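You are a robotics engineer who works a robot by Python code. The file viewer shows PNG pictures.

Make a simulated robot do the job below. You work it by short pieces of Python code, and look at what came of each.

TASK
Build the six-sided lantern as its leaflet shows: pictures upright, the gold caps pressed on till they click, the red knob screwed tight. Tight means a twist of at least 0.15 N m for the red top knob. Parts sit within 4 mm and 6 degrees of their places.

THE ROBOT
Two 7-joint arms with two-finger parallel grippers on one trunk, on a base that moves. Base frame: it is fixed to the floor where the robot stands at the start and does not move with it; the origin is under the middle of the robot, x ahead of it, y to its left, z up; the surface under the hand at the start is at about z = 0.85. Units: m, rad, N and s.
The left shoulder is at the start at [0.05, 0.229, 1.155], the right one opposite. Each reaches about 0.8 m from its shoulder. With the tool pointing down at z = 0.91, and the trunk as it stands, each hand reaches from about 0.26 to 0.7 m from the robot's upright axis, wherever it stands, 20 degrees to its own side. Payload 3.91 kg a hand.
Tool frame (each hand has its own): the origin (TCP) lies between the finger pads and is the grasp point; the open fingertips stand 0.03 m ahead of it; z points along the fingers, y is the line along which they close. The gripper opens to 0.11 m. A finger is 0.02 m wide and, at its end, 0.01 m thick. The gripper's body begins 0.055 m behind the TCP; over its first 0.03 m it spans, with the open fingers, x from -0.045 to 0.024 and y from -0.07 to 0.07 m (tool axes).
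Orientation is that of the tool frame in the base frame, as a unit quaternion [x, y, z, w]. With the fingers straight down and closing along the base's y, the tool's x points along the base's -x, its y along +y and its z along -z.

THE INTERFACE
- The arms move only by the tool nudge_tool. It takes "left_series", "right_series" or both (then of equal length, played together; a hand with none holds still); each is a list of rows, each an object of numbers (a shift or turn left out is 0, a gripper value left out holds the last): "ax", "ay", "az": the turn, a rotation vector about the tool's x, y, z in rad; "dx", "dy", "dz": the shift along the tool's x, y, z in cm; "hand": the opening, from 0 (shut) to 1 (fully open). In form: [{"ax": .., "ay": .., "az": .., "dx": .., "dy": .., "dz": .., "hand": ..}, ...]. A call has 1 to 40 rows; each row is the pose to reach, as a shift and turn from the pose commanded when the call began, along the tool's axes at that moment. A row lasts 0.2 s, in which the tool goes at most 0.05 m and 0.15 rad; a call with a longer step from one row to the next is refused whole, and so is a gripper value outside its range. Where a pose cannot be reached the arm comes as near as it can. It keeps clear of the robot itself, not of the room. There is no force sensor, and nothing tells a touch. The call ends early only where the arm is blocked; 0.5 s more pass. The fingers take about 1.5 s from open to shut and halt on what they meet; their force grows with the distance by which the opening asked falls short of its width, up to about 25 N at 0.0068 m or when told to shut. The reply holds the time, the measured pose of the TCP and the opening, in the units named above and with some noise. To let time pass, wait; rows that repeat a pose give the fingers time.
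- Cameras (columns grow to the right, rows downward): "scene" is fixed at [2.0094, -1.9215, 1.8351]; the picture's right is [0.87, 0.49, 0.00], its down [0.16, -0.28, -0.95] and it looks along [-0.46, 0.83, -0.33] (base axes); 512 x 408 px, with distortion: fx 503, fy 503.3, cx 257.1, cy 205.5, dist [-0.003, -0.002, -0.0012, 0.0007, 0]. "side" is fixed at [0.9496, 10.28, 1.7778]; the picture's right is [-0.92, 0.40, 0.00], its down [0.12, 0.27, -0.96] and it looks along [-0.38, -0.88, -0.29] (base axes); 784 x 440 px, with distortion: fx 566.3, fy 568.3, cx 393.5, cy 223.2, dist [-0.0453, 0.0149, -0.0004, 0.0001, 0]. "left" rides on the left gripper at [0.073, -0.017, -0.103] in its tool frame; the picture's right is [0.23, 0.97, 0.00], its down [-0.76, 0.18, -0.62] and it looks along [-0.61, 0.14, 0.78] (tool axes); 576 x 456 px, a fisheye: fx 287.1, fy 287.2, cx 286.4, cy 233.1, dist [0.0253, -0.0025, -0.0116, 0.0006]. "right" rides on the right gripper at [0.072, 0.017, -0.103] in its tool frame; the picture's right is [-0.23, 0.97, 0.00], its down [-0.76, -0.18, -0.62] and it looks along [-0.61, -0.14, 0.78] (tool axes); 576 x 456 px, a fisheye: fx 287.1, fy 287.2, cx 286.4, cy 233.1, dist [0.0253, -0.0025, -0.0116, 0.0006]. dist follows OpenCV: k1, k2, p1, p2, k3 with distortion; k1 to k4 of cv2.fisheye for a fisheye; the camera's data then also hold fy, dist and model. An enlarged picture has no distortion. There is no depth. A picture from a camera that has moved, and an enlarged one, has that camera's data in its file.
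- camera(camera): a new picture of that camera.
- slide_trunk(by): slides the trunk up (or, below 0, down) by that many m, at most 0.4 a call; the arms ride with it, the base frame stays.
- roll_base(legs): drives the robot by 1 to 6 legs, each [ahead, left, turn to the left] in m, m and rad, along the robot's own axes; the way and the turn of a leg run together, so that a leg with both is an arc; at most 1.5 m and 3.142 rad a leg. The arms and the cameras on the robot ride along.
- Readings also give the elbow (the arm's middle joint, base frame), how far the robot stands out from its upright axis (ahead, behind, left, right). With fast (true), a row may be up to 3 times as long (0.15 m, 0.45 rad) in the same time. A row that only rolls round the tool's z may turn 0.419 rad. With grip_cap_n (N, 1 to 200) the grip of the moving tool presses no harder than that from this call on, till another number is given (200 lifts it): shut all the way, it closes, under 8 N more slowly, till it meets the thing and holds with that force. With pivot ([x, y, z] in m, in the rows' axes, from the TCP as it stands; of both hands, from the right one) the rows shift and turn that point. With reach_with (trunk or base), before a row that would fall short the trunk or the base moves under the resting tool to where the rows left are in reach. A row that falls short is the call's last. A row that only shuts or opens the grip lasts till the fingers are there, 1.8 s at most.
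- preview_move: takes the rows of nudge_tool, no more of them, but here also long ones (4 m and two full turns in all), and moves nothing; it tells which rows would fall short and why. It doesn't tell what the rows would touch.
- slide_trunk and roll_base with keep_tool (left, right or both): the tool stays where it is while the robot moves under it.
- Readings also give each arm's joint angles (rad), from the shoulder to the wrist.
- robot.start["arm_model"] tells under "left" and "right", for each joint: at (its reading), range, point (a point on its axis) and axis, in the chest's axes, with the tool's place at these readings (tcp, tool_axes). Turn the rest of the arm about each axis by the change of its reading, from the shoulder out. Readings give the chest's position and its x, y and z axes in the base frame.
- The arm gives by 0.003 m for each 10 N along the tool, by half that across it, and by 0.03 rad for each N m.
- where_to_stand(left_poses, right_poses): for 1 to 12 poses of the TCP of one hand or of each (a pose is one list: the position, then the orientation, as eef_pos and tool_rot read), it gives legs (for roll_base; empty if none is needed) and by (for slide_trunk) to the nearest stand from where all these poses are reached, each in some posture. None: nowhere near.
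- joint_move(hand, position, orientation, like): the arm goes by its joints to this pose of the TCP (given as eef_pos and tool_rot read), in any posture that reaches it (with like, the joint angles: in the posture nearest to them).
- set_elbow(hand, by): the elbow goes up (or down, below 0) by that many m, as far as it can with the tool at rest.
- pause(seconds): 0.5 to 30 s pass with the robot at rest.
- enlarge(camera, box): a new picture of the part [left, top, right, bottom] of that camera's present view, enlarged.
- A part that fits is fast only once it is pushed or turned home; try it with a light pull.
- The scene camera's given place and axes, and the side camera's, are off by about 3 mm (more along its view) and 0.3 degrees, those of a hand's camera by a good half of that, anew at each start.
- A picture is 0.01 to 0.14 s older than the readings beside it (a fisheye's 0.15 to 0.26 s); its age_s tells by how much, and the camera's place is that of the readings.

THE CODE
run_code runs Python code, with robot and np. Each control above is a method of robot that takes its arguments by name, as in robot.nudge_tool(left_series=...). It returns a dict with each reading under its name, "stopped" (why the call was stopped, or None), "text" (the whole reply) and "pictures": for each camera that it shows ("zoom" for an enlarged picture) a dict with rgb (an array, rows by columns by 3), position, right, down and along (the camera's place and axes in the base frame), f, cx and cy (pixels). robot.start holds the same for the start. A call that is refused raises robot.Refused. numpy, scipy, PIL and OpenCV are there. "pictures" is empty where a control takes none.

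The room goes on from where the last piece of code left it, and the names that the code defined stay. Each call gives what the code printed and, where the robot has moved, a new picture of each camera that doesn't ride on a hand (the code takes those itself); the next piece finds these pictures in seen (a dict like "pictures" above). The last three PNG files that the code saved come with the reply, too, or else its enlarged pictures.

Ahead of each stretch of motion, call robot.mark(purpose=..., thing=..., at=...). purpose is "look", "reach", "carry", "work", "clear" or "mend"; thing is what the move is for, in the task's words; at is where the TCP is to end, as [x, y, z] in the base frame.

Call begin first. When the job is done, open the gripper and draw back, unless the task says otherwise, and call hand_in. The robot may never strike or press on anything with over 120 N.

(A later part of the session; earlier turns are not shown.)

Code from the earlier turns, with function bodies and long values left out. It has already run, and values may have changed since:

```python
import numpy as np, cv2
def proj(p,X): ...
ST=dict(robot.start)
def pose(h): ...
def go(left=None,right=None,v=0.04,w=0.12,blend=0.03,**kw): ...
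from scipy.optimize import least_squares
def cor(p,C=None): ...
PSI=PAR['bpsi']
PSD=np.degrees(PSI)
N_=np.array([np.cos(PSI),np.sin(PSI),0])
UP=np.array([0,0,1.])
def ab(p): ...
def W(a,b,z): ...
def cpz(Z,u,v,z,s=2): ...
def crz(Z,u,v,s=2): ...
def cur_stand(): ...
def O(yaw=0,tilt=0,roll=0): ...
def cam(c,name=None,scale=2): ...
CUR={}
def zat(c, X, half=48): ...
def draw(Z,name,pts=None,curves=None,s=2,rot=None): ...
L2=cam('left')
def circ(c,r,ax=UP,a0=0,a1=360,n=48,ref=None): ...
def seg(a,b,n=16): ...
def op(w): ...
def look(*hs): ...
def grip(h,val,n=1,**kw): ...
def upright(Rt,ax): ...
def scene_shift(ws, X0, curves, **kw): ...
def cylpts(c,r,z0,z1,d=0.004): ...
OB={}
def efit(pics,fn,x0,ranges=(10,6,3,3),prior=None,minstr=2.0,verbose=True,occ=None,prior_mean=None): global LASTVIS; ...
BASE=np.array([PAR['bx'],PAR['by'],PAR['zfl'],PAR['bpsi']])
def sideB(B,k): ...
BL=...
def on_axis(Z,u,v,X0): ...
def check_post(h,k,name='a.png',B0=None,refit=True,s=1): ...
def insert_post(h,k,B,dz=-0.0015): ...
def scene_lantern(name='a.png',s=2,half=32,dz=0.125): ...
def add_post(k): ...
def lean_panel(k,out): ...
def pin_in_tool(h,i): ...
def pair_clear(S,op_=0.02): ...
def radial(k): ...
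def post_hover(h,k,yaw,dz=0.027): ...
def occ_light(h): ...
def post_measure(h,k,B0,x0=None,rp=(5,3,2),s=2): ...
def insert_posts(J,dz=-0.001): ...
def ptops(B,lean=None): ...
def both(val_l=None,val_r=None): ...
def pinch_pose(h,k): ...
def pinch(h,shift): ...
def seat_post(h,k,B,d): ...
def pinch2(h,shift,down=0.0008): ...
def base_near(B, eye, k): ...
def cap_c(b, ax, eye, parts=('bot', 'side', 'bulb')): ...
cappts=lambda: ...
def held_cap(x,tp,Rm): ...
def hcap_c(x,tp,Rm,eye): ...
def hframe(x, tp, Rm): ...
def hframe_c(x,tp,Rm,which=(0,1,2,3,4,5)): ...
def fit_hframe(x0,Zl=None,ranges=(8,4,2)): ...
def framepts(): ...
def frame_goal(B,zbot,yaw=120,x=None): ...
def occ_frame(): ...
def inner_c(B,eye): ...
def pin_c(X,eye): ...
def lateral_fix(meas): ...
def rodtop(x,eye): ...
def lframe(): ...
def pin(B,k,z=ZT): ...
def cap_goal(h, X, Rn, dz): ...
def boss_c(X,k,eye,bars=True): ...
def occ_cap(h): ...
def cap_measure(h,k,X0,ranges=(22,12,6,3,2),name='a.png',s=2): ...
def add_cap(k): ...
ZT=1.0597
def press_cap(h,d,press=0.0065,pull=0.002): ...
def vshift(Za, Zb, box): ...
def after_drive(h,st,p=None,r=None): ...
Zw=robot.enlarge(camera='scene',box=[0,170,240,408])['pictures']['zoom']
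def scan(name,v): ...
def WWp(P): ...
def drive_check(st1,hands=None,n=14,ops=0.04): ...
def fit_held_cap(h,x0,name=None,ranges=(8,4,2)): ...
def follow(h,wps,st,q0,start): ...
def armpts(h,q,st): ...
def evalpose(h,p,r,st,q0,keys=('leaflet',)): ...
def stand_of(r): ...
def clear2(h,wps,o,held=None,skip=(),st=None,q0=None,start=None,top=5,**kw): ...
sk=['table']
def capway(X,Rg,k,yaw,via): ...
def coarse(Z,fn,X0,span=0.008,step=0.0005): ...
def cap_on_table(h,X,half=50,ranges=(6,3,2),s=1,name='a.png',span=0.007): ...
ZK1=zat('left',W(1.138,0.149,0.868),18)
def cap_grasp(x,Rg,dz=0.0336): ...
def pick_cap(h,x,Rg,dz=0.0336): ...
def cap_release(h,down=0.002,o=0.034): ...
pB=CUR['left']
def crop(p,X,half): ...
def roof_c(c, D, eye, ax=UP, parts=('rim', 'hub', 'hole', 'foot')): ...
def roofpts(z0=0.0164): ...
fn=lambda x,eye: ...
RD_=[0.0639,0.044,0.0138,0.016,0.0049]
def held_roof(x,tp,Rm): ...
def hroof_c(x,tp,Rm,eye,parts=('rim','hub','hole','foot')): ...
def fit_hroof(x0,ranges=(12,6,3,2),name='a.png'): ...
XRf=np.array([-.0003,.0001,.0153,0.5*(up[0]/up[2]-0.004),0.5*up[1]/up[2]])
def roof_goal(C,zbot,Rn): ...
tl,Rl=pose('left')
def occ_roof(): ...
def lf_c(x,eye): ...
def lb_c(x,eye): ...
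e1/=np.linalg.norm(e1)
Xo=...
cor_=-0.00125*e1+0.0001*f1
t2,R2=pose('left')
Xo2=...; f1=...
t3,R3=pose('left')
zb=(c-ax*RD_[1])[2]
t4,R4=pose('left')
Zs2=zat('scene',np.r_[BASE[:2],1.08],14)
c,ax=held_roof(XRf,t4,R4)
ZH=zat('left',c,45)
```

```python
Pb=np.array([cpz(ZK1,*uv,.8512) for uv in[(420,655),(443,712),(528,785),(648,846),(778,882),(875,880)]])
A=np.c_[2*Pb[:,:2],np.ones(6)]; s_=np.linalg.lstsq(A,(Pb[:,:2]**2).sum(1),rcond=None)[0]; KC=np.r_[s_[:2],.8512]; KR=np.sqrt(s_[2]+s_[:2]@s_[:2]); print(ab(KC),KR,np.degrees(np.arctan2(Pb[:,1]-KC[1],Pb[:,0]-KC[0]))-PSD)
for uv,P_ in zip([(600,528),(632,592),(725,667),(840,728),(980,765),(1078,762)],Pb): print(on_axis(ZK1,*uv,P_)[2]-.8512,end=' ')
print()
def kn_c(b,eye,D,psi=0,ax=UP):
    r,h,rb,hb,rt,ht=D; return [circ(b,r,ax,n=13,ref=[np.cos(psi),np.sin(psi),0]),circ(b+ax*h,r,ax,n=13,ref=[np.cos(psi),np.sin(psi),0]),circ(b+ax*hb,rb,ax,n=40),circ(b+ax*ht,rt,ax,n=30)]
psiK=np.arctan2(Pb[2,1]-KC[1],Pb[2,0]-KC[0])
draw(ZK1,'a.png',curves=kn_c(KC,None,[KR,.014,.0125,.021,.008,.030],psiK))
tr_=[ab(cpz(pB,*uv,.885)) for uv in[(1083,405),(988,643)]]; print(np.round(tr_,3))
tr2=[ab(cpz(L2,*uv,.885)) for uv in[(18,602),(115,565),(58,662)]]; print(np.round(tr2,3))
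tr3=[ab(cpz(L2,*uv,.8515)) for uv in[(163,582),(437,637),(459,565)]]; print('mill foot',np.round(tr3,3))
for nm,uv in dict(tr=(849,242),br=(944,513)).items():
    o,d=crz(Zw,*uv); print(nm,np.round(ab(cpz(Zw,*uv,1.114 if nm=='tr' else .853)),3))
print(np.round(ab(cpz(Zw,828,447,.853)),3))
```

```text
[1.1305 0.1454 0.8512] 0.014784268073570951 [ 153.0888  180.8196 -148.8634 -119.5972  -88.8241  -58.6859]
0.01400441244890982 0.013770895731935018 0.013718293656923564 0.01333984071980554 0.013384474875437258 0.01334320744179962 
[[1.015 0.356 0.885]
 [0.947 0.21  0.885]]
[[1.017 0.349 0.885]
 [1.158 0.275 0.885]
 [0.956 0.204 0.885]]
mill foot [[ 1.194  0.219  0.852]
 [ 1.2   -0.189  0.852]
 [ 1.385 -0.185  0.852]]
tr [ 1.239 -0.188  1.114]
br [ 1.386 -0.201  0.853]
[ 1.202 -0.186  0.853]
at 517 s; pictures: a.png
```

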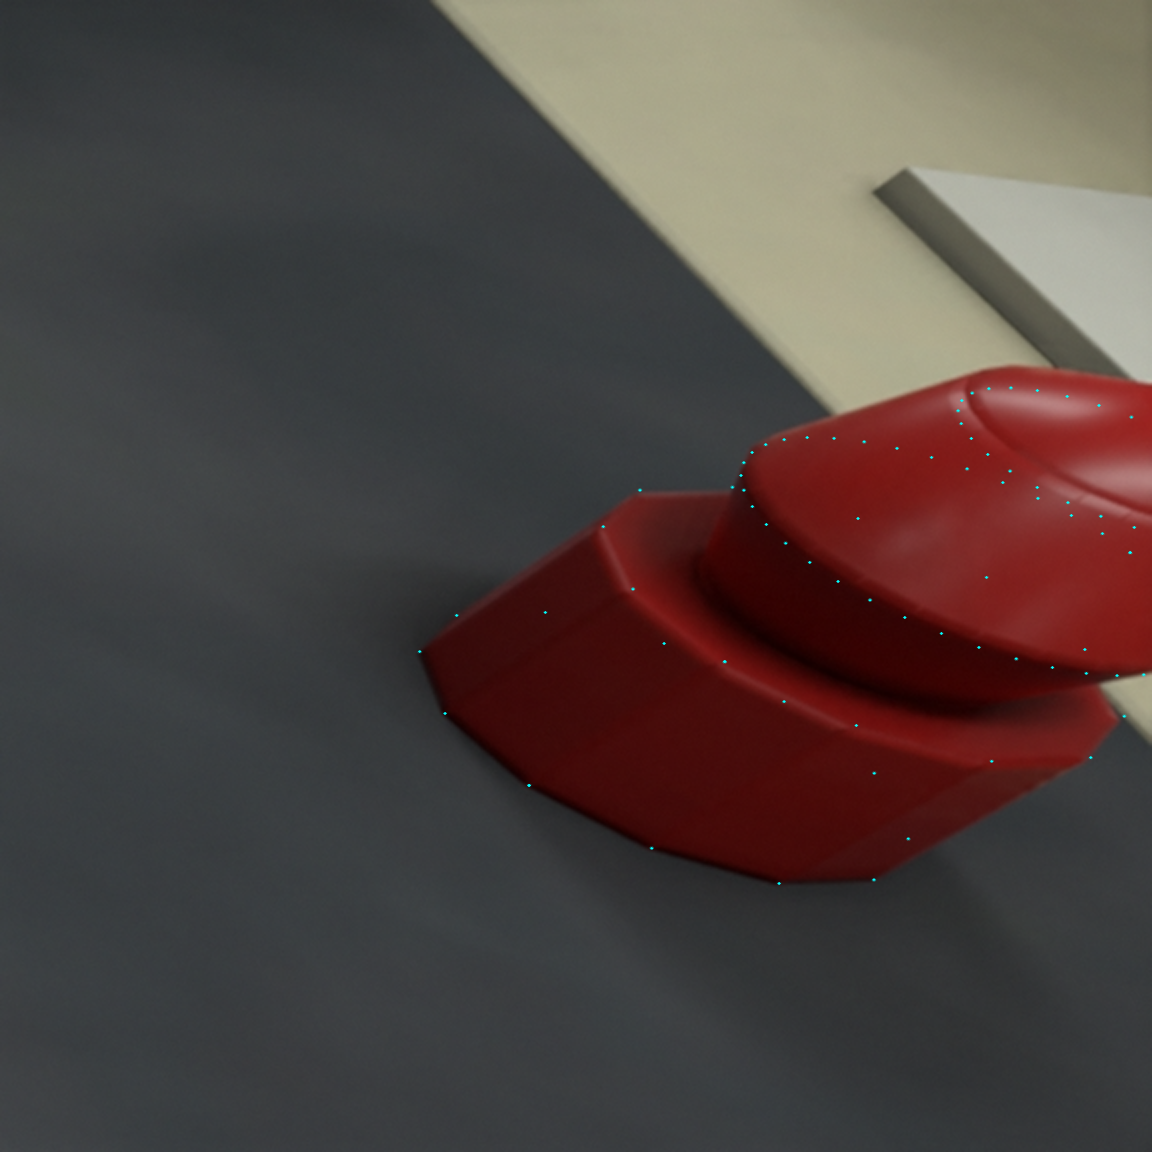

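```python
ss,bb=np.meshgrid(np.linspace(0,1,50),np.arange(-.19,.225,.006)); ss=ss.ravel()
G_=[np.c_[1.239+ss*(1.385-1.239),bb.ravel(),1.114-ss*.261]]
for b_ in(-.115,.145): G_.append(np.array([[1.225+f*(.16)+g_*(.04),b_,.853+g_*(1-f)*.21] for f in np.linspace(0,1,20) for g_ in np.linspace(0,1,30)]))
OB['mill']=WWp(np.vstack(G_))
tr4=np.array([[1.016,.353],[1.158,.275],[.95,.207]]); OB['tray_o2']=np.vstack([seg(W(*tr4[i],z),W(*tr4[(i+1)%3],z),50) for i in range(3) for z in(.86,.873,.887)])
OB['L_roof']=np.r_[BASE[:2],1.1037+.0153]+roofpts(.0153)*[1,1,-1]
KD=[0.0149,0.0139,0.0125,0.021,0.008,0.031]
def knob_grasp(b,head,tilt):
    Rg=O(head,tilt,180); hd=np.array([np.cos(PSI+np.radians(head)),np.sin(PSI+np.radians(head)),0])
    tipc=b+hd*0.0045+[0,0,0.0025+0.01*np.sin(np.radians(tilt))]; return tipc-Rg.apply([0,0,.0296]),Rg
gK,RK=knob_grasp(KC,-14,30); print(ab(gK),RK.inv().apply(KC-gK))
t4,R4=pose('left'); sk2=sk+['L_roof','rod']
w5=[(t4+[0,0,.04],R4,op(0.05),0.02),(W(0.80,-0.17,1.17),O(95,0)),(W(1.0,0.06,1.04),O(-30,22,180)),(gK+[0,0,.075]-0.02*N_,RK),(gK+[0,0,.045],RK,None,.02)]
q=clear2('left',w5+[(gK,RK)],0.05,skip=sk2,blend=0.03,top=6,w=0.135)
def knobpts(t,Rg): 
    P=np.vstack([cylpts([0,0],.015,0,.014),cylpts([0,0],.0125,.014,.03)]); return t+Rg.inv().apply(P)
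tK=RK.inv().apply(KC-gK)
for hd in (-14,16,46):
    Rt=O(hd,30,180); tg=np.r_[BASE[:2],1.1114+.006]-Rt.apply(tK)
    wc=[(gK+[0,0,.05]-0.01*N_,RK,None,.02),(W(0.98,0.0,1.06),O((2*-14+hd)/3,30,180)),(W(0.76,-0.18,1.175),Rt),(tg+[0,0,.02],Rt,None,.03),(tg,Rt,None,.008)]
    q2=clear2('left',wc,0.029,held=knobpts(tK,RK),q0=q,start=(gK,RK),skip=sk,blend=0.03,top=6)
    orb=[(np.r_[BASE[:2],1.106]-O(a,30,180).apply(tK),O(a,30,180)) for a in np.arange(hd-10,hd-130,-10)]
    q3=clear2('left',orb,0.029,q0=q2,start=(tg,Rt),skip=sk+['rod'],blend=0.0,top=4)
```

```text
[1.1205 0.1478 0.8843] [-0.0076  0.      0.0338]
rows 26 err 0.0001 margin 0.29 j6@8 q [ 1.21  1.26 -1.93  0.88 -1.47  0.48  0.52] elb [0.8  0.28 1.21] hand-L_frame 35@0 hand-L_cap2 38@0 hand-L_cap5 39@0 hand-L_cap0 41@5 hand-tray_o2 46@25 hand-L_cap1 47@0
rows 26 err 0.0001 margin 0.15 j6@22 q [ 1.79  0.39 -1.64  1.8  -1.81  1.84  2.13] elb [0.74 0.02 1.32] held-rod 11@25 hand-rod 13@25 held-L_roof 14@25 hand-L_roof 16@25 held-L_cap0 46@19 hand-L_cap0 48@19
rows 20 err 0.0001 margin 0.18 j6@0 q [ 1.64  0.84 -1.51  1.81 -1.32  1.17 -0.37] elb [0.8  0.14 1.27] hand-L_roof 5@14 hand-L_frame 49@13 hand-L_cap0 52@11 hand-L_cap1 52@2
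rows 26 err 0.0001 margin 0.04 j6@18 q [ 1.82  0.25 -1.7   1.55 -1.63  1.95  2.53] elb [ 0.71 -0.    1.33] held-rod 11@25 hand-rod 13@25 held-L_roof 14@25 hand-L_roof 16@25 held-L_cap0 46@19 hand-tray_o2 48@0
rows 20 err 0.0001 margin 0.07 j6@0 q [ 1.77  0.85 -1.65  2.   -1.62  1.09  0.4 ] elb [0.8  0.15 1.3 ] hand-L_roof 5@14 hand-L_frame 49@17 hand-L_cap0 52@16 hand-L_cap1 52@6
rows 26 err 0.0001 margin 0.04 j6@17 q [ 1.89  0.15 -1.87  1.29 -1.34  1.94  2.87] elb [ 0.68 -0.02  1.35] held-rod 11@25 hand-rod 12@25 held-L_roof 14@25 hand-L_roof 16@25 held-L_cap0 46@19 hand-tray_o2 48@0
rows 20 err 0.0001 margin 0.08 j6@0 q [ 1.95  0.72 -1.84  2.07 -1.81  1.17  1.16] elb [0.78 0.12 1.34] hand-L_roof 5@5 hand-L_frame 49@4 hand-L_cap4 52@3 hand-L_cap1 52@11
at 517 s; pictures: none, as the robot has not moved
```

```python
robot.mark(purpose='clear',thing='roof',at=list(map(float,t4+[0,0,.04])))
cap_release('left',0.0012,0.05); t4,R4=pose('left'); w5[0]=(t4+[0,0,.04],R4,op(0.05),0.02)
robot.mark(purpose='reach',thing='red knob',at=list(map(float,gK)))
go(left=w5,blend=0.03,w=0.135); look(); print(cur_stand(),np.round(ab(ST['left_elbow']),3))
def poly12(b,r,psi,ax=UP,ref=None,n=5,sides=range(12)):
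    ax=np.array(ax,float); e1=np.array([np.cos(psi),np.sin(psi),0]) if ref is None else np.array(ref,float); e1=e1-ax*(e1@ax); e1/=np.linalg.norm(e1); e2=np.cross(ax,e1)
    V=[b+r*(np.cos(a)*e1+np.sin(a)*e2) for a in np.radians(30*np.arange(13))]; return [seg(V[k]*.85+V[k+1]*.15,V[k]*.15+V[k+1]*.85,n) for k in sides]
ZK=zat('left',KC+[0,0,.014],45)
fk_=lambda x,eye: poly12(x[:3]+[0,0,KD[1]],x[4],x[3])+[circ(x[:3]+[0,0,KD[3]],x[5],n=30)]
x0=coarse(ZK,lambda X,eye: fk_(np.r_[X,psiK,KD[0],KD[2]],eye),KC,0.008)
xk=efit([ZK],fk_,np.r_[x0,psiK,KD[0],KD[2]],ranges=(8,4,2),prior=[.004,.004,.0004,.1,.0005,.001]); print(ab(xk[:3]),np.degrees(xk[3])-PSD)
draw(ZK,'a.png',curves=fk_(xk,None)); cam('left','b.png',2)
cam('scene'); ZROOF=zat('scene',np.r_[BASE[:2],1.10],12); draw(ZROOF,'c.png');
```

```text
left p [ 0.5583 -0.3527  1.1185] z [-0.0019 -0.0005 -1.    ] y [-0.5215  0.8532  0.0005] open 0.0499 q [ 1.7   0.52 -1.59  1.62 -1.45  1.61 -0.24] elb [ 0.75 -0.13  1.3 ]
left p [ 1.1248 -0.1178  0.9294] z [ 0.4444 -0.2308 -0.8656] y [-0.4639 -0.8859 -0.002 ] open 0.0499 q [ 1.35  1.35 -1.94  1.   -1.59  0.59  0.57] elb [0.85 0.11 1.23]
(np.float64(0.2802274014078589), np.float64(0.14076751578471053), np.float64(-58.396924109053046), np.float64(0.1059000000000001)) [0.8   0.306 1.233]
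efit [ 1.1365 -0.1258  0.8512 -2.8471  0.0149  0.0128] n 90 med 0.14 in 0.90
[1.1341 0.1455 0.8512] -149.5043164984204
at 524 s; pictures: scene, side, a.png, b.png, c.png
```

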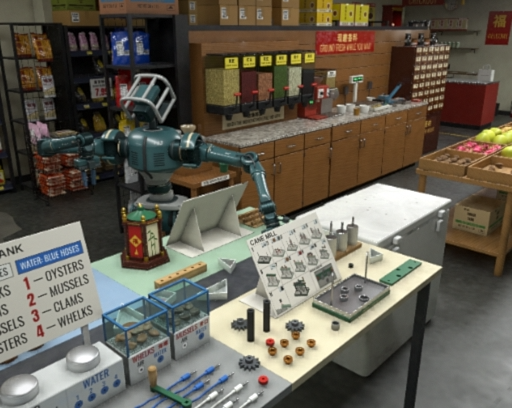

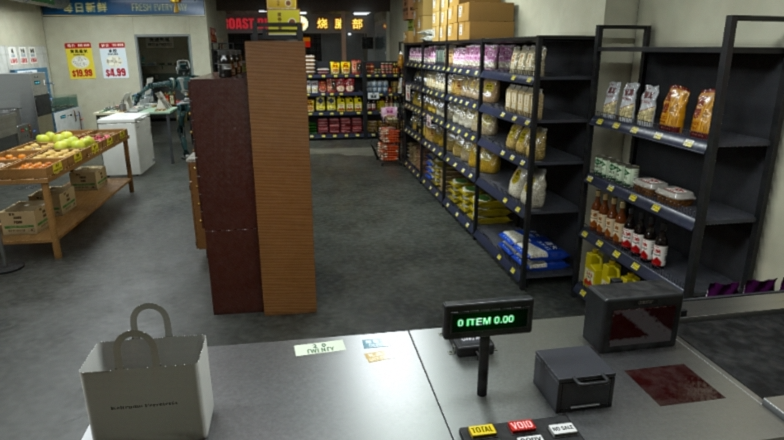

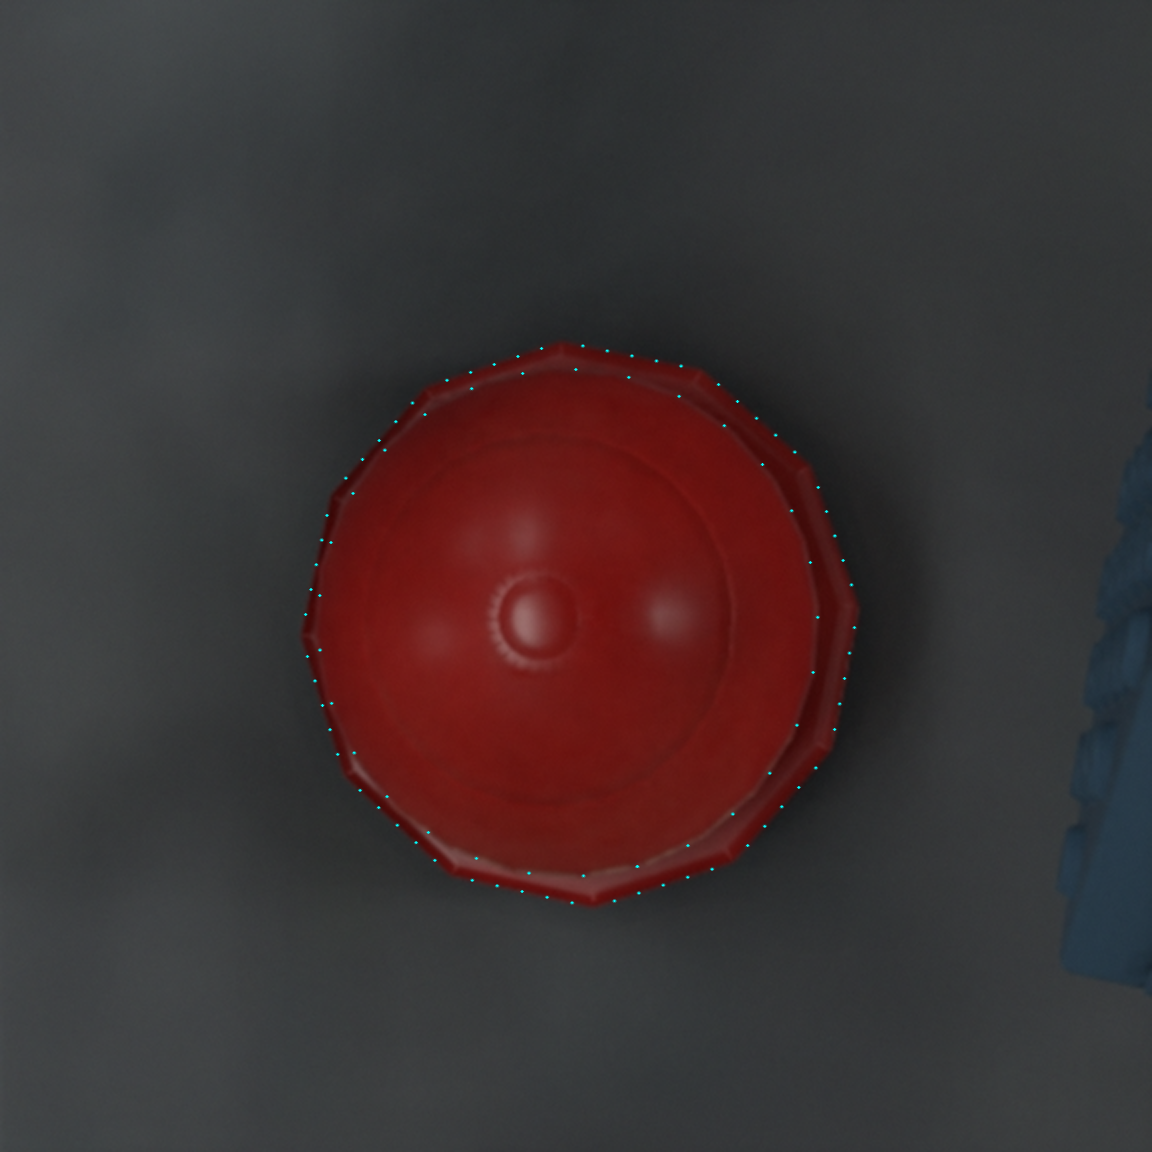

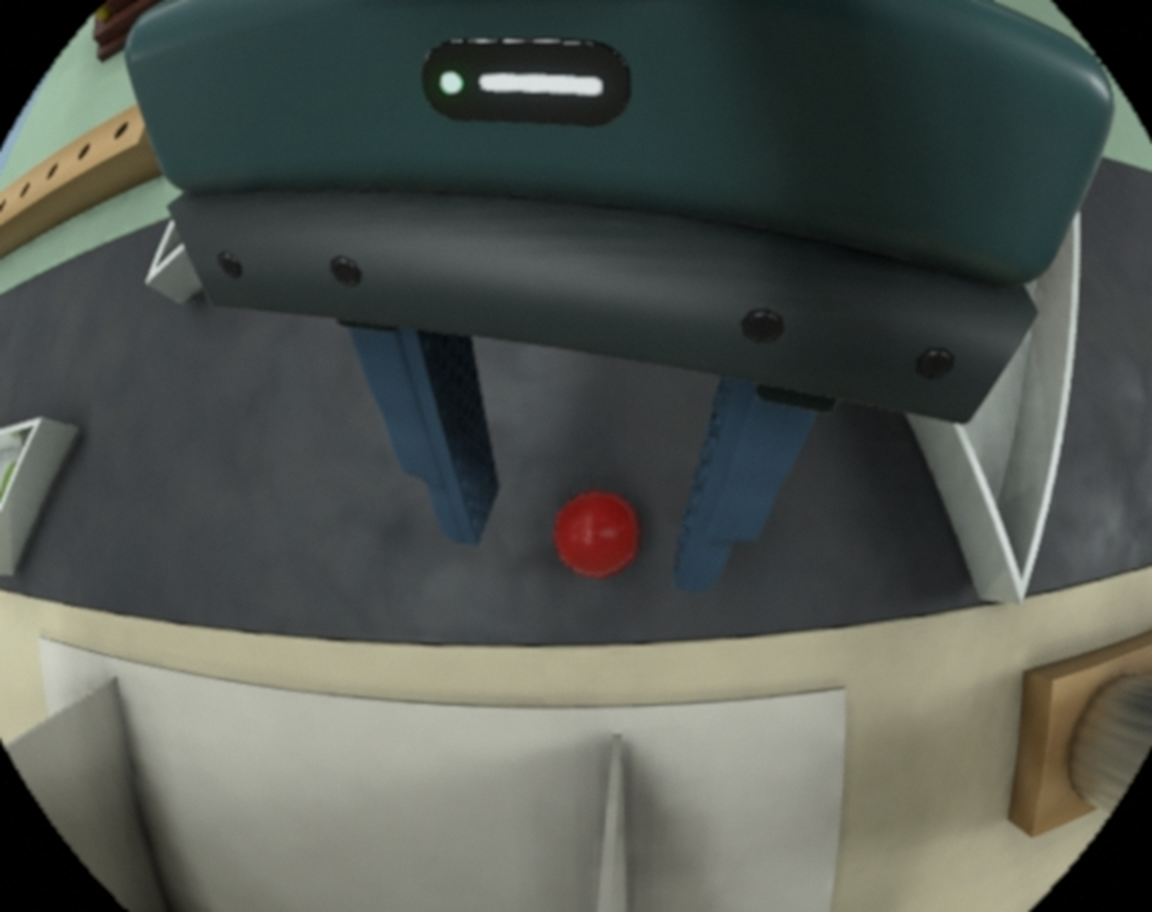

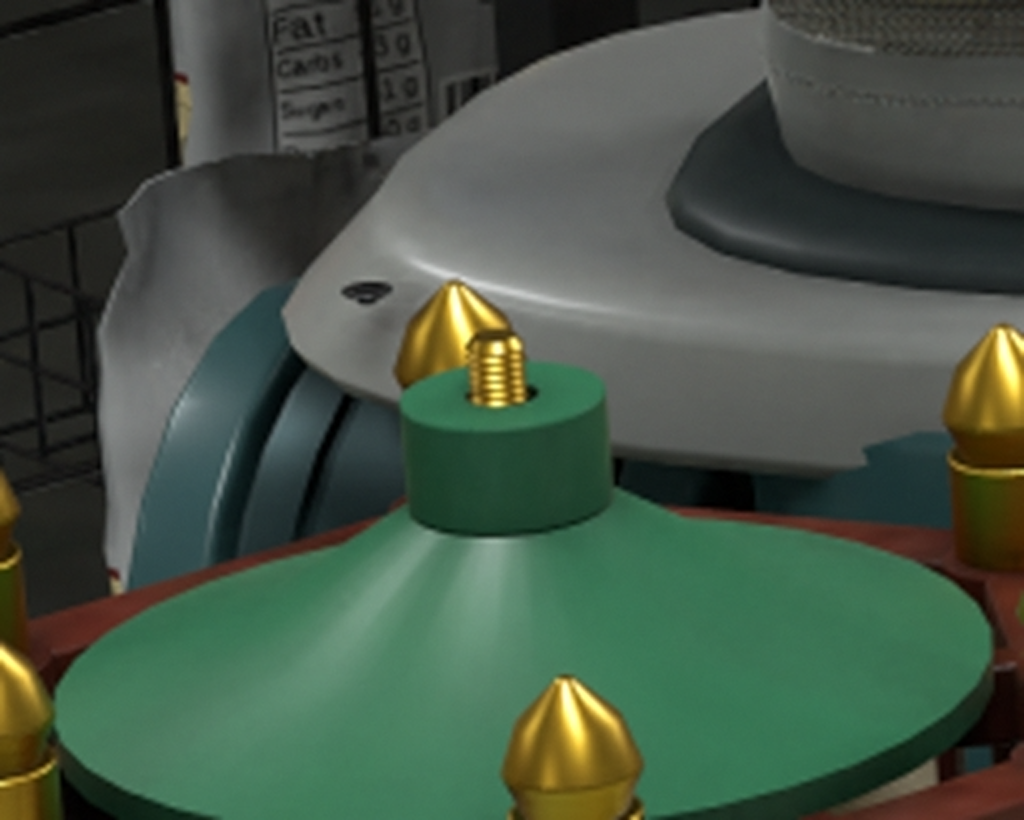

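```python
r=look()
print(pose('left'), pose('right'))
print(KD, xk)
```

```text
(array([ 1.124 , -0.1198,  0.9302]), Rotation.from_matrix(array([[ 0.766 , -0.4638,  0.4451],
                            [-0.4028, -0.8859, -0.23  ],
                            [ 0.501 , -0.0032, -0.8654]]))) (array([ 0.205 , -0.3059,  1.1675]), Rotation.from_matrix(array([[-0.9761,  0.2172, -0.0036],
                            [ 0.2172,  0.9761, -0.0009],
                            [ 0.0033, -0.0017, -1.    ]])))
[0.0149, 0.0139, 0.0125, 0.021, 0.008, 0.031] [ 1.1365 -0.1258  0.8512 -2.8471  0.0149  0.0128]
at 524 s; pictures: scene, side
```

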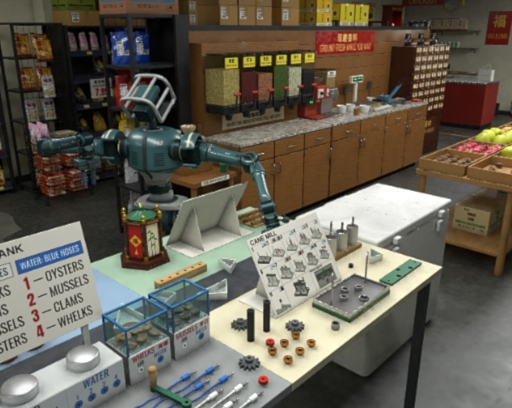

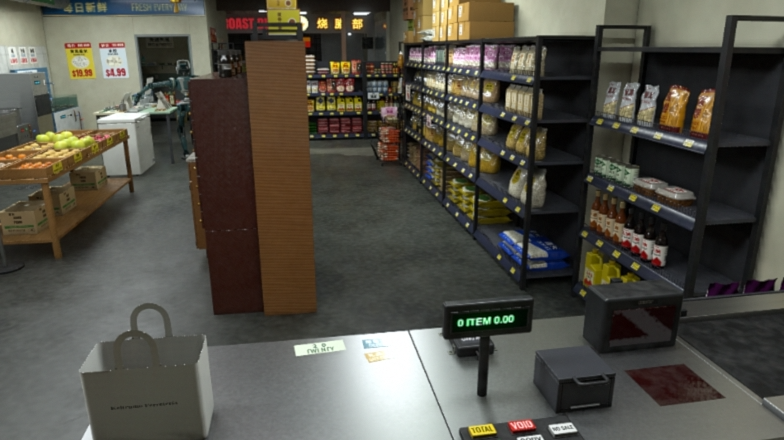

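```python
Z=zat('left',xk[:3]+[0,0,.015],48)
draw(Z,'a.png',curves=fk_(xk,None),s=1)
draw(CUR['left'],'b.png',s=1.5)
gK,RK=knob_grasp(xk[:3],-14.5,30)
print(gK, pose('left')[0]-gK, (pose('left')[1]*RK.inv()).as_rotvec())
```

```text
[ 1.1274 -0.1209  0.8843] [-0.0034  0.0011  0.0458] [ 0.0022 -0.0025  0.0086]
at 524 s; pictures: a.png, b.png
```

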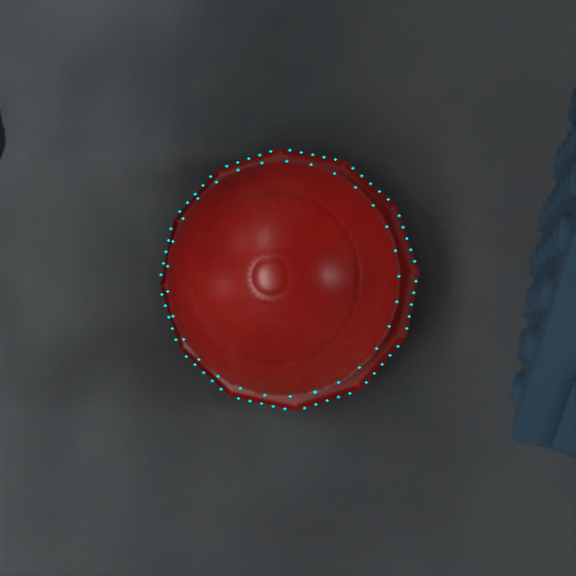

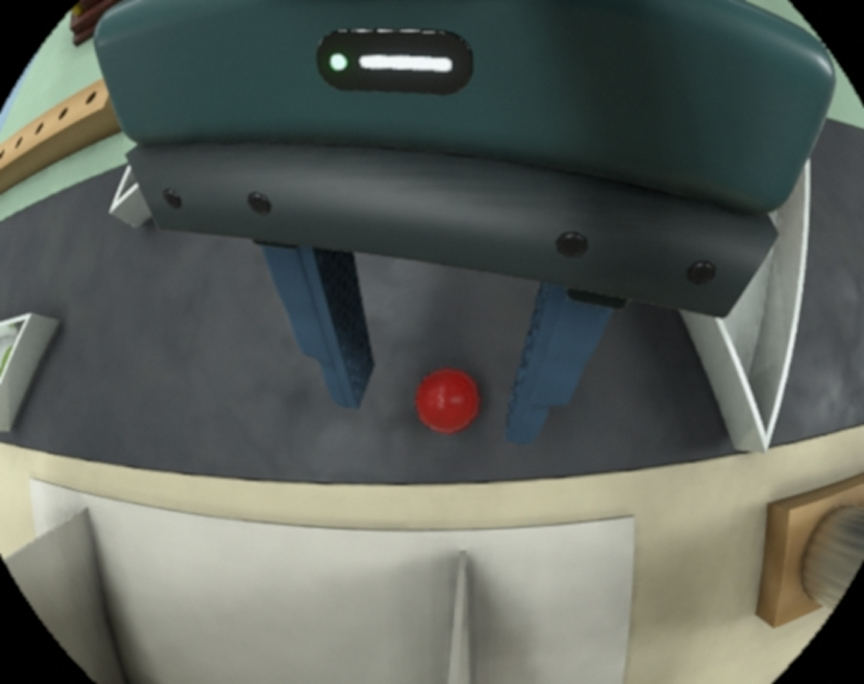

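```python
xk2=efit([Z],fk_,xk,ranges=(6,3,3),prior=[.002,.002,.0001,.05,.0005,.0005])
gK,RK=knob_grasp(xk2[:3],-14.5,30)
wp=[(gK+[0,0,.012],RK,None,.02),(gK,RK,None,.008)]
clear2('left',wp,0.05,skip=['knob'])
print(list(OB))
```

```text
efit [ 1.1365 -0.1256  0.8512 -2.8469  0.0149  0.0128] n 90 med 0.15 in 0.83
rows 6 err 0.0001 margin 0.62 j3@1 q [ 1.2   1.24 -1.93  0.84 -1.41  0.48  0.46] elb [0.8  0.28 1.21] hand-table 3@5 hand-tray_o2 47@5 arm-leaflet 55@5
['rod', 'candle', 'base', 'leaflet', 'rack', 'block', 'table', 'mill', 'L_p0', 'L_p4', 'L_p2', 'L_p5', 'L_p1', 'L_p3', 'L_post5', 'L_post2', 'L_post4', 'L_post3', 'L_post1', 'L_post0', 'L_frame', 'L_cap5', 'L_cap4', 'sign', 'tanks', 'tray_o', 'L_cap3', 'tray_r', 'L_cap0', 'L_cap2', 'L_cap1', 'tray_o2', 'L_roof']
at 524 s; pictures: none, as the robot has not moved
```

```python
robot.mark(purpose='reach',thing='red knob',at=[float(x) for x in gK])
go(left=wp)
look()
p,Rm=pose('left')
Z=zat('left',xk[:3]+[0,0,.015],72)
xk3=efit([Z],fk_,xk2,ranges=(12,6,3,3),prior=[.003,.003,.0001,.05,.0005,.0005])
draw(Z,'a.png',curves=fk_(xk3,None),s=1)
draw(CUR['left'],'b.png',s=1.5)
print(p-gK,(Rm*RK.inv()).as_rotvec(), 'knob in tool',Rm.inv().apply(xk3[:3]-p))
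```

```text
left p [ 1.1281 -0.1189  0.8834] z [ 0.4409 -0.2345 -0.8664] y [-0.4731 -0.881  -0.0023] open 0.0499 q [ 1.19  1.24 -1.92  0.84 -1.43  0.48  0.47] elb [0.85 0.09 1.21]
efit [ 1.1365 -0.1242  0.8512 -2.8429  0.0144  0.0129] n 90 med 0.64 in 0.71
[-0.0006  0.0011 -0.0013] [ 0.0027 -0.0026  0.0019] knob in tool [-0.0067 -0.0005  0.0329]
at 526 s; pictures: scene, side, a.png, b.png
```

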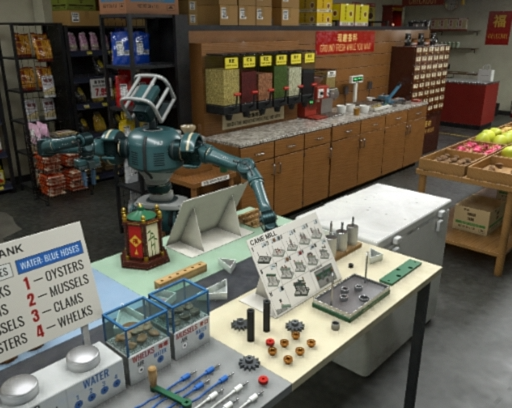

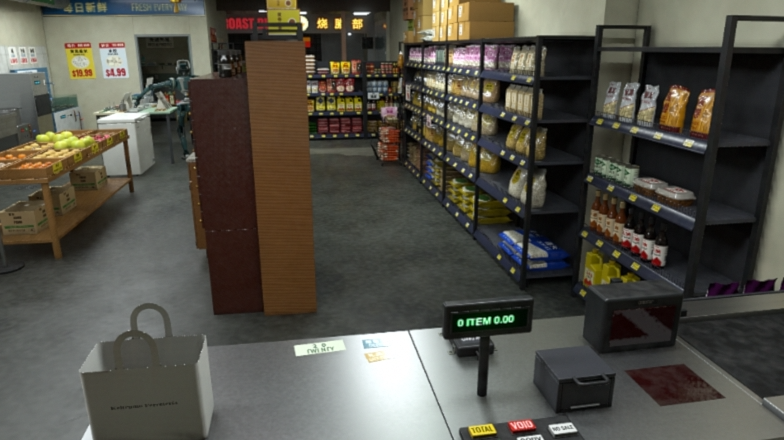

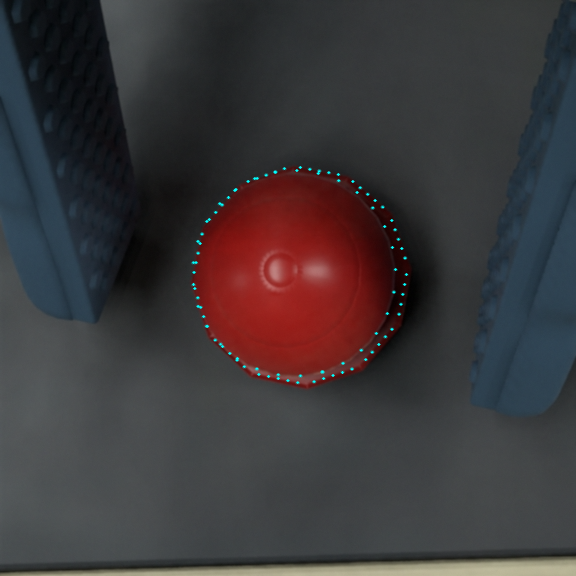

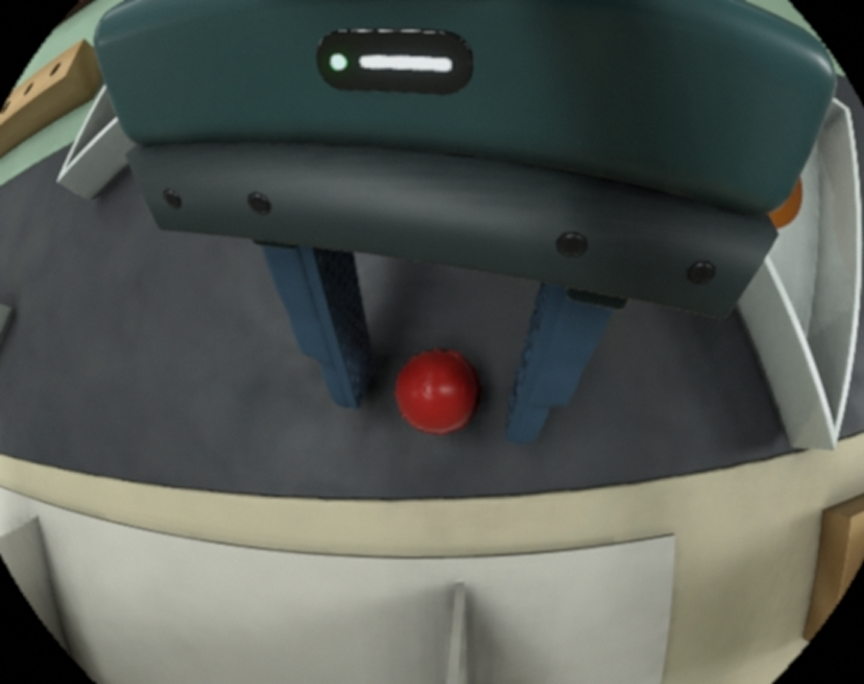

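```python
grip('left',0)
look()
p,Rm=pose('left')
Z=zat('left',xk[:3]+[0,0,.015],72)
xk4=efit([Z],fk_,xk3,ranges=(8,5,3,3),prior=[.003,.003,.0001,.05,.0005,.0005])
draw(Z,'a.png',curves=fk_(xk4,None),s=1.5)
tK=Rm.inv().apply(xk4[:3]-p); aK=Rm.inv().apply(UP)
print(ST['left_opening'],'knob in tool',tK,aK)
ZK0=Z
```

```text
opening 0.029 None
efit [ 1.1363 -0.1246  0.8512 -2.8433  0.0144  0.0128] n 90 med 0.72 in 0.60
0.029 knob in tool [-0.0067 -0.      0.0329] [ 0.501  -0.0035 -0.8654]
at 528 s; pictures: scene, side, a.png
```

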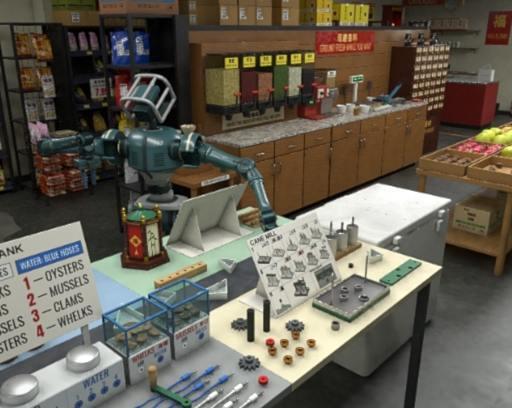

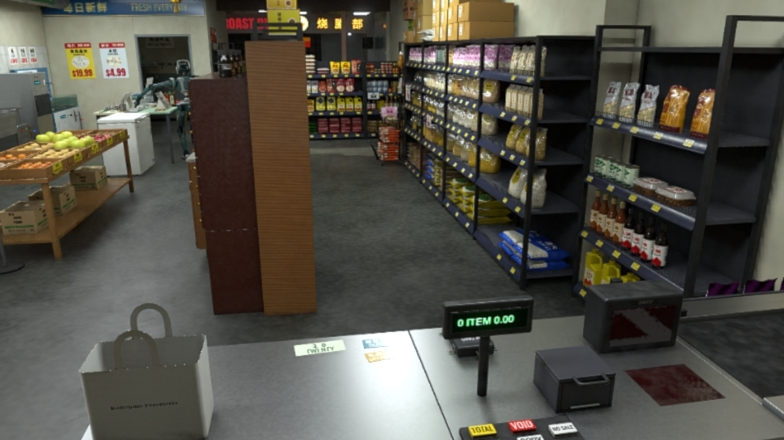

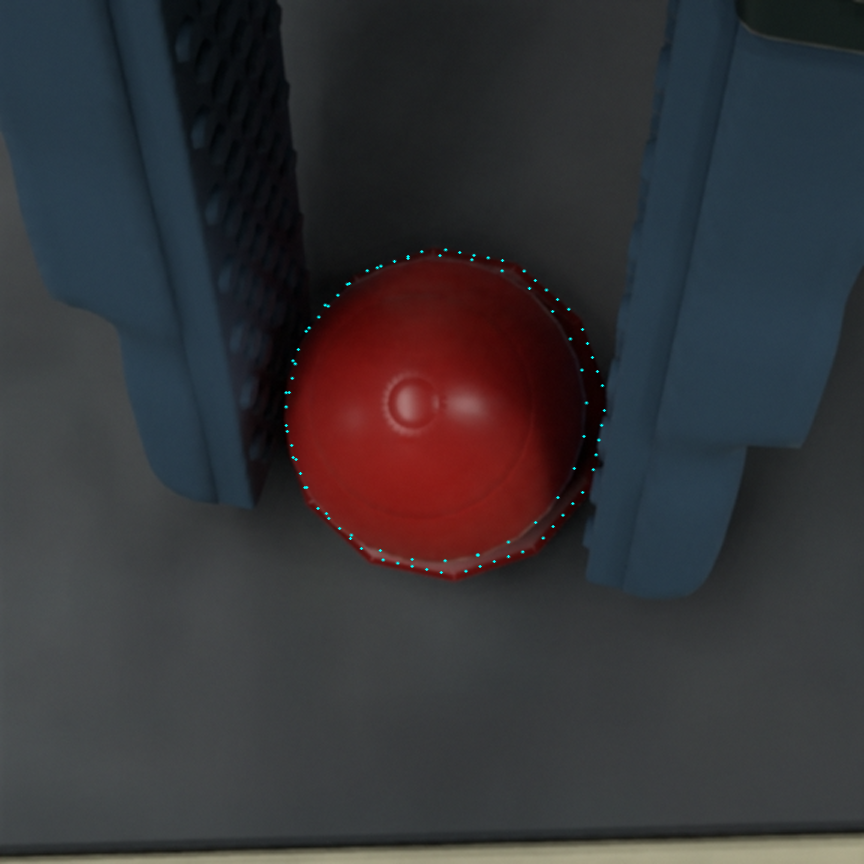

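```python
tK=np.array([-0.0066,0,0.0329]); aK=np.array([0.501,-0.003,-0.8654]); aK/=np.linalg.norm(aK)
Rt=upright(O(-14,30,180),aK); print(Rt.apply(aK))
tg=np.r_[BL[:2]*0.5+BASE[:2]*0.5,1.1114+0.006]-Rt.apply(tK)
p,Rm=pose('left')
wp=[(p+[0,0,.05]-0.01*N_,Rm,None,.02),(W(0.98,0,1.06),Rt),(W(0.76,-0.18,1.175),Rt),(tg+[0,0,.02],Rt,None,.03),(tg,Rt,None,.008)]
clear2('left',wp,0.029,held=knobpts(tK,RK),skip=['table'],top=8)
print(tg,ab(tg),BL,BASE)
```

```text
[ 0. -0.  1.]
rows 26 err 0.0001 margin 0.15 j6@22 q [ 1.78  0.38 -1.64  1.81 -1.81  1.83  2.14] elb [0.74 0.02 1.32] held-rod 11@25 hand-rod 12@25 held-L_roof 14@25 hand-L_roof 15@25 held-L_cap0 47@19 hand-tray_o2 47@0 hand-L_cap0 47@19 hand-L_cap5 55@19
[ 0.5461 -0.3479  1.1492] [ 0.6127 -0.2095  1.1492] [ 0.5548 -0.3527  0.8783 -0.2371] [ 0.5566 -0.3529  0.8783 -0.2371]
at 528 s; pictures: none, as the robot has not moved
```

```python
robot.mark(purpose='carry',thing='red knob',at=[float(x) for x in tg-[0,0,.008]])
go(left=wp)
look()
p,Rm=pose('left')
kb=p+Rm.apply(tK); print('knob bottom',kb, Rm.apply(aK))
Z=zat('left',kb+[0,0,.015],120)
Zs=zat('scene',np.r_[BASE[:2],1.115],16)
draw(Z,'a.png',s=1.5); draw(Zs,'b.png',s=1.2,pts={'kb':kb,'rod':np.r_[BASE[:2],1.1114]})
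draw(CUR['left'],'c.png',s=1.5)
```

```text
left p [ 0.5471 -0.3461  1.1534] z [ 0.4409 -0.2308 -0.8674] y [-0.4608 -0.8875  0.0019] open 0.029 q [ 1.9   0.38 -1.75  1.81 -1.72  1.74  2.15] elb [ 0.72 -0.14  1.35]
knob bottom [ 0.5558 -0.3515  1.1222] [0.0045 0.0047 1.    ]
at 534 s; pictures: scene, side, a.png, b.png, c.png
```

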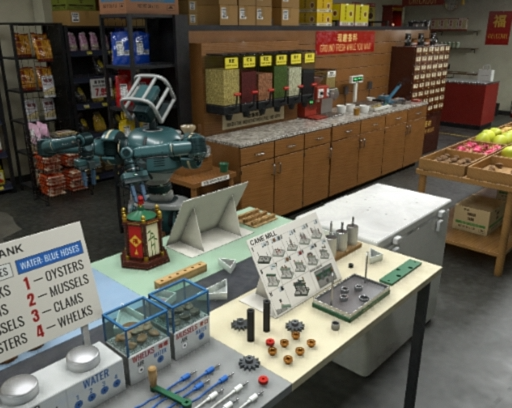

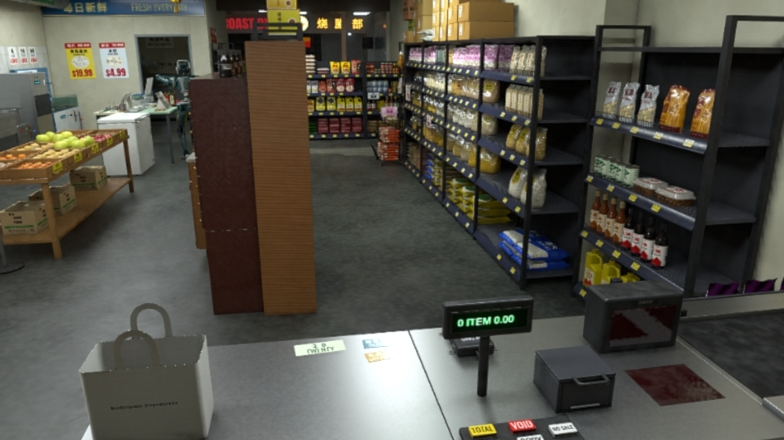

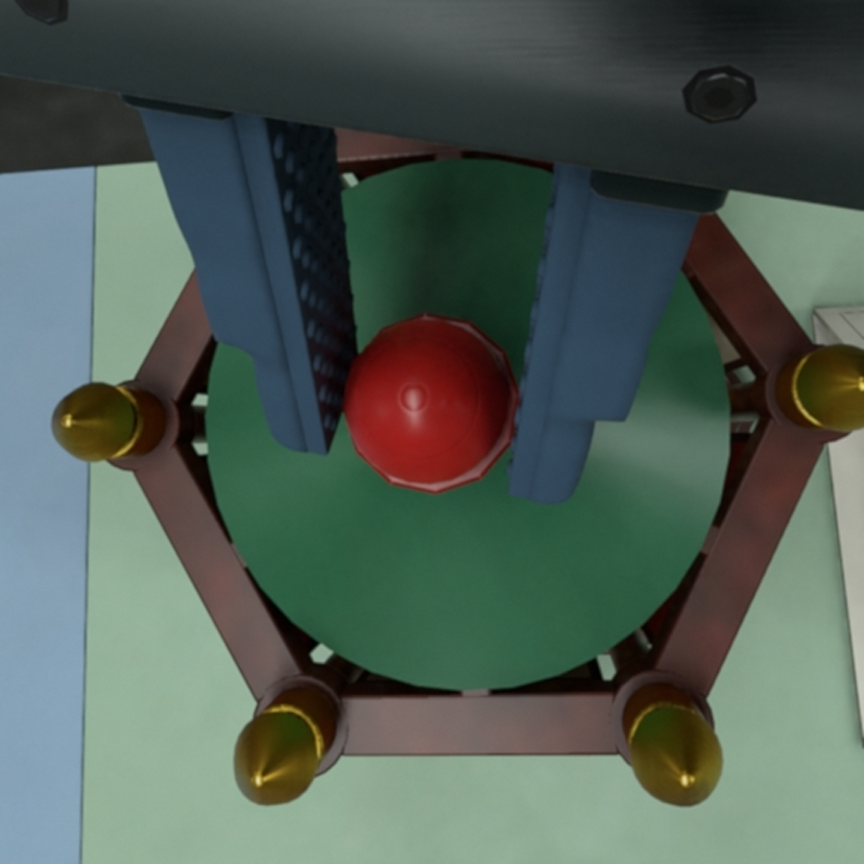

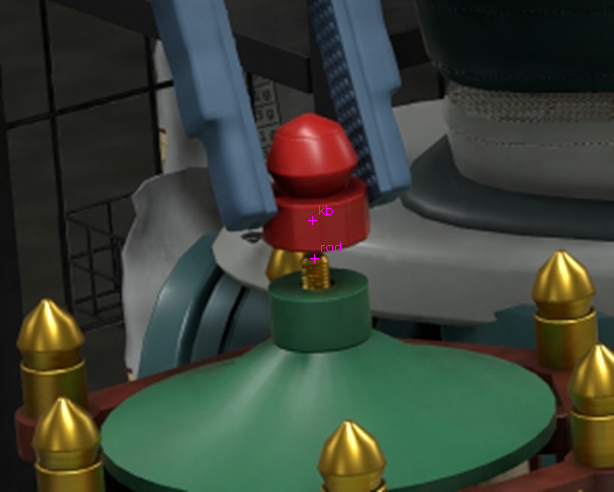

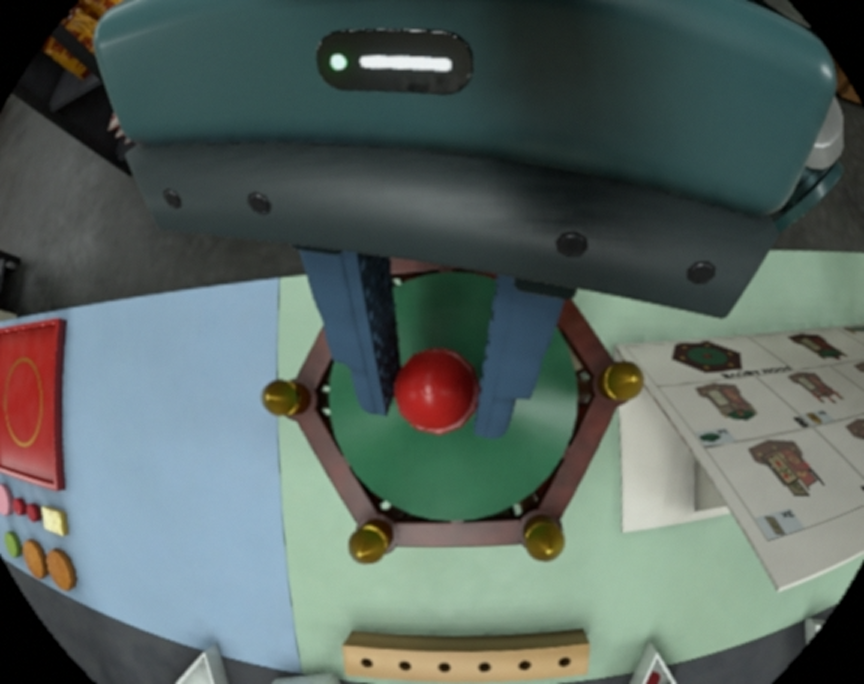

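```python
print(RD_, ZT)
print(cor(Z)['position']-kb)
Zk=zat('left',kb+[0,0,.015],60); draw(Zk,'a.png',s=1.5)
Zs2=zat('scene',np.r_[BASE[:2],1.115],9); draw(Zs2,'b.png',s=2)
Zw=zat('left',np.r_[BASE[:2],1.06],130)
```

```text
[0.0639, 0.044, 0.0138, 0.016, 0.0049] 1.0597
[0.0092 0.0145 0.1567]
at 534 s; pictures: a.png, b.png
```

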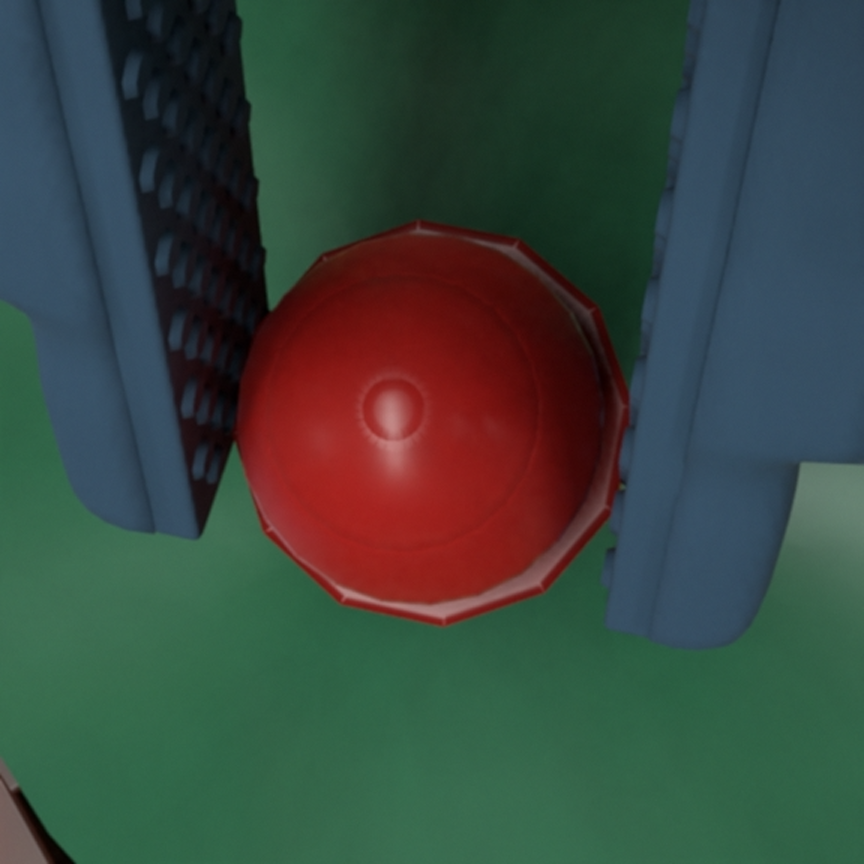

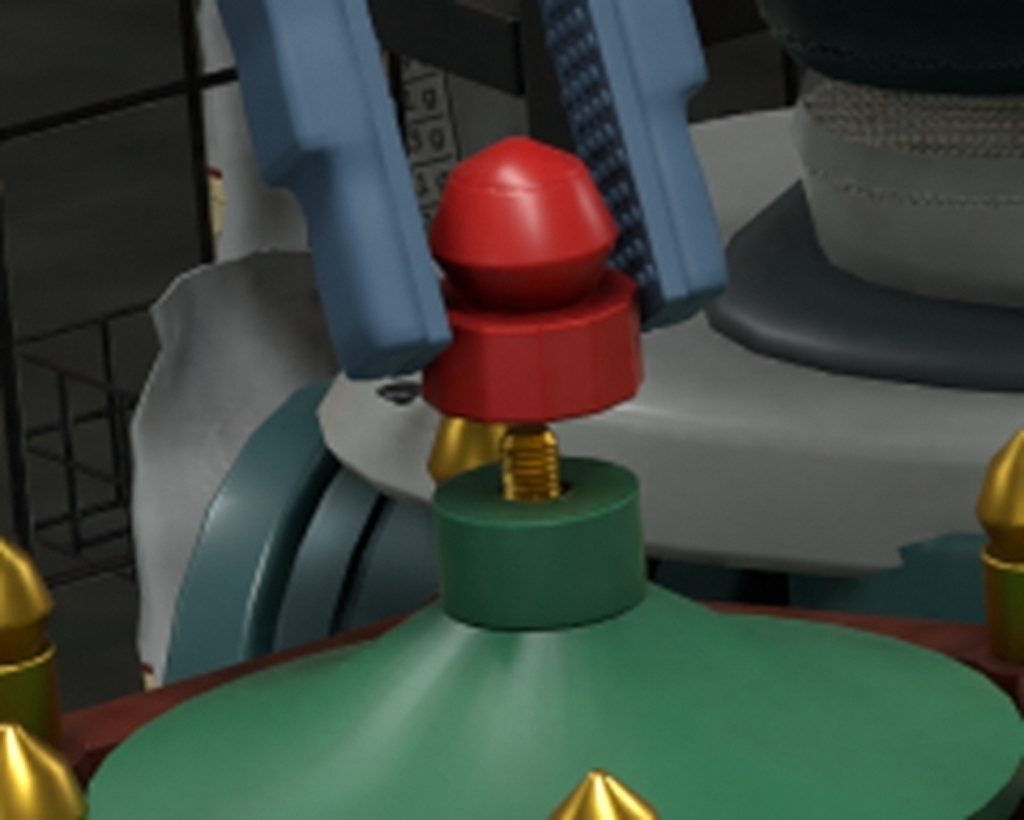

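```python
q=cor(Zk); h_,w_=Zk['rgb'].shape[:2]
V=np.array([(419,222),(519,241),(596,307),(628,406),(610,513),(543,591),(444,625),(342,602),(267,534),(322,256)],float)
V=np.array([w_-1,h_-1])-((V+.5)/1.5-.5)
idx=np.array([0,1,2,3,4,5,6,7,8,11])
def vres(x,z):
    best=None
    P=np.array([x[0],x[1],z])+x[3]*np.stack([np.cos(x[2]-np.radians(30*idx)),np.sin(x[2]-np.radians(30*idx)),0*idx],1)
    return (proj(q,P)-V).ravel()
best=min((least_squares(vres,[kb[0],kb[1],a,.0149],args=(kb[2]+.0139,),x_scale=1e-3) for a in np.radians(np.arange(0,360,30))),key=lambda s:s.cost)
print(best.x,np.abs(best.fun).max()); kx=best.x
def top_c(x,eye):
    B_=np.r_[x[:2],x[3],x[2]]; L=[]
    for k in range(6):
        cc_,al,nv=sideB(B_,k); cc_=np.r_[cc_[:2],x[3]]
        for w_ in(.0065,-.0065): L.append(seg(cc_+nv*w_-al*.026,cc_+nv*w_+al*.026,14))
    return L
x0=np.r_[BL[:2],BL[3],ZT+.004]
draw(Zw,'a.png',curves=top_c(x0,None)+[circ(np.r_[BL[:2],1.0627+.004],.0639,n=90)],s=1.5)
```

```text
[ 0.556  -0.3514  2.9227  0.0145] 1.7554901201109203
at 534 s; pictures: a.png
```

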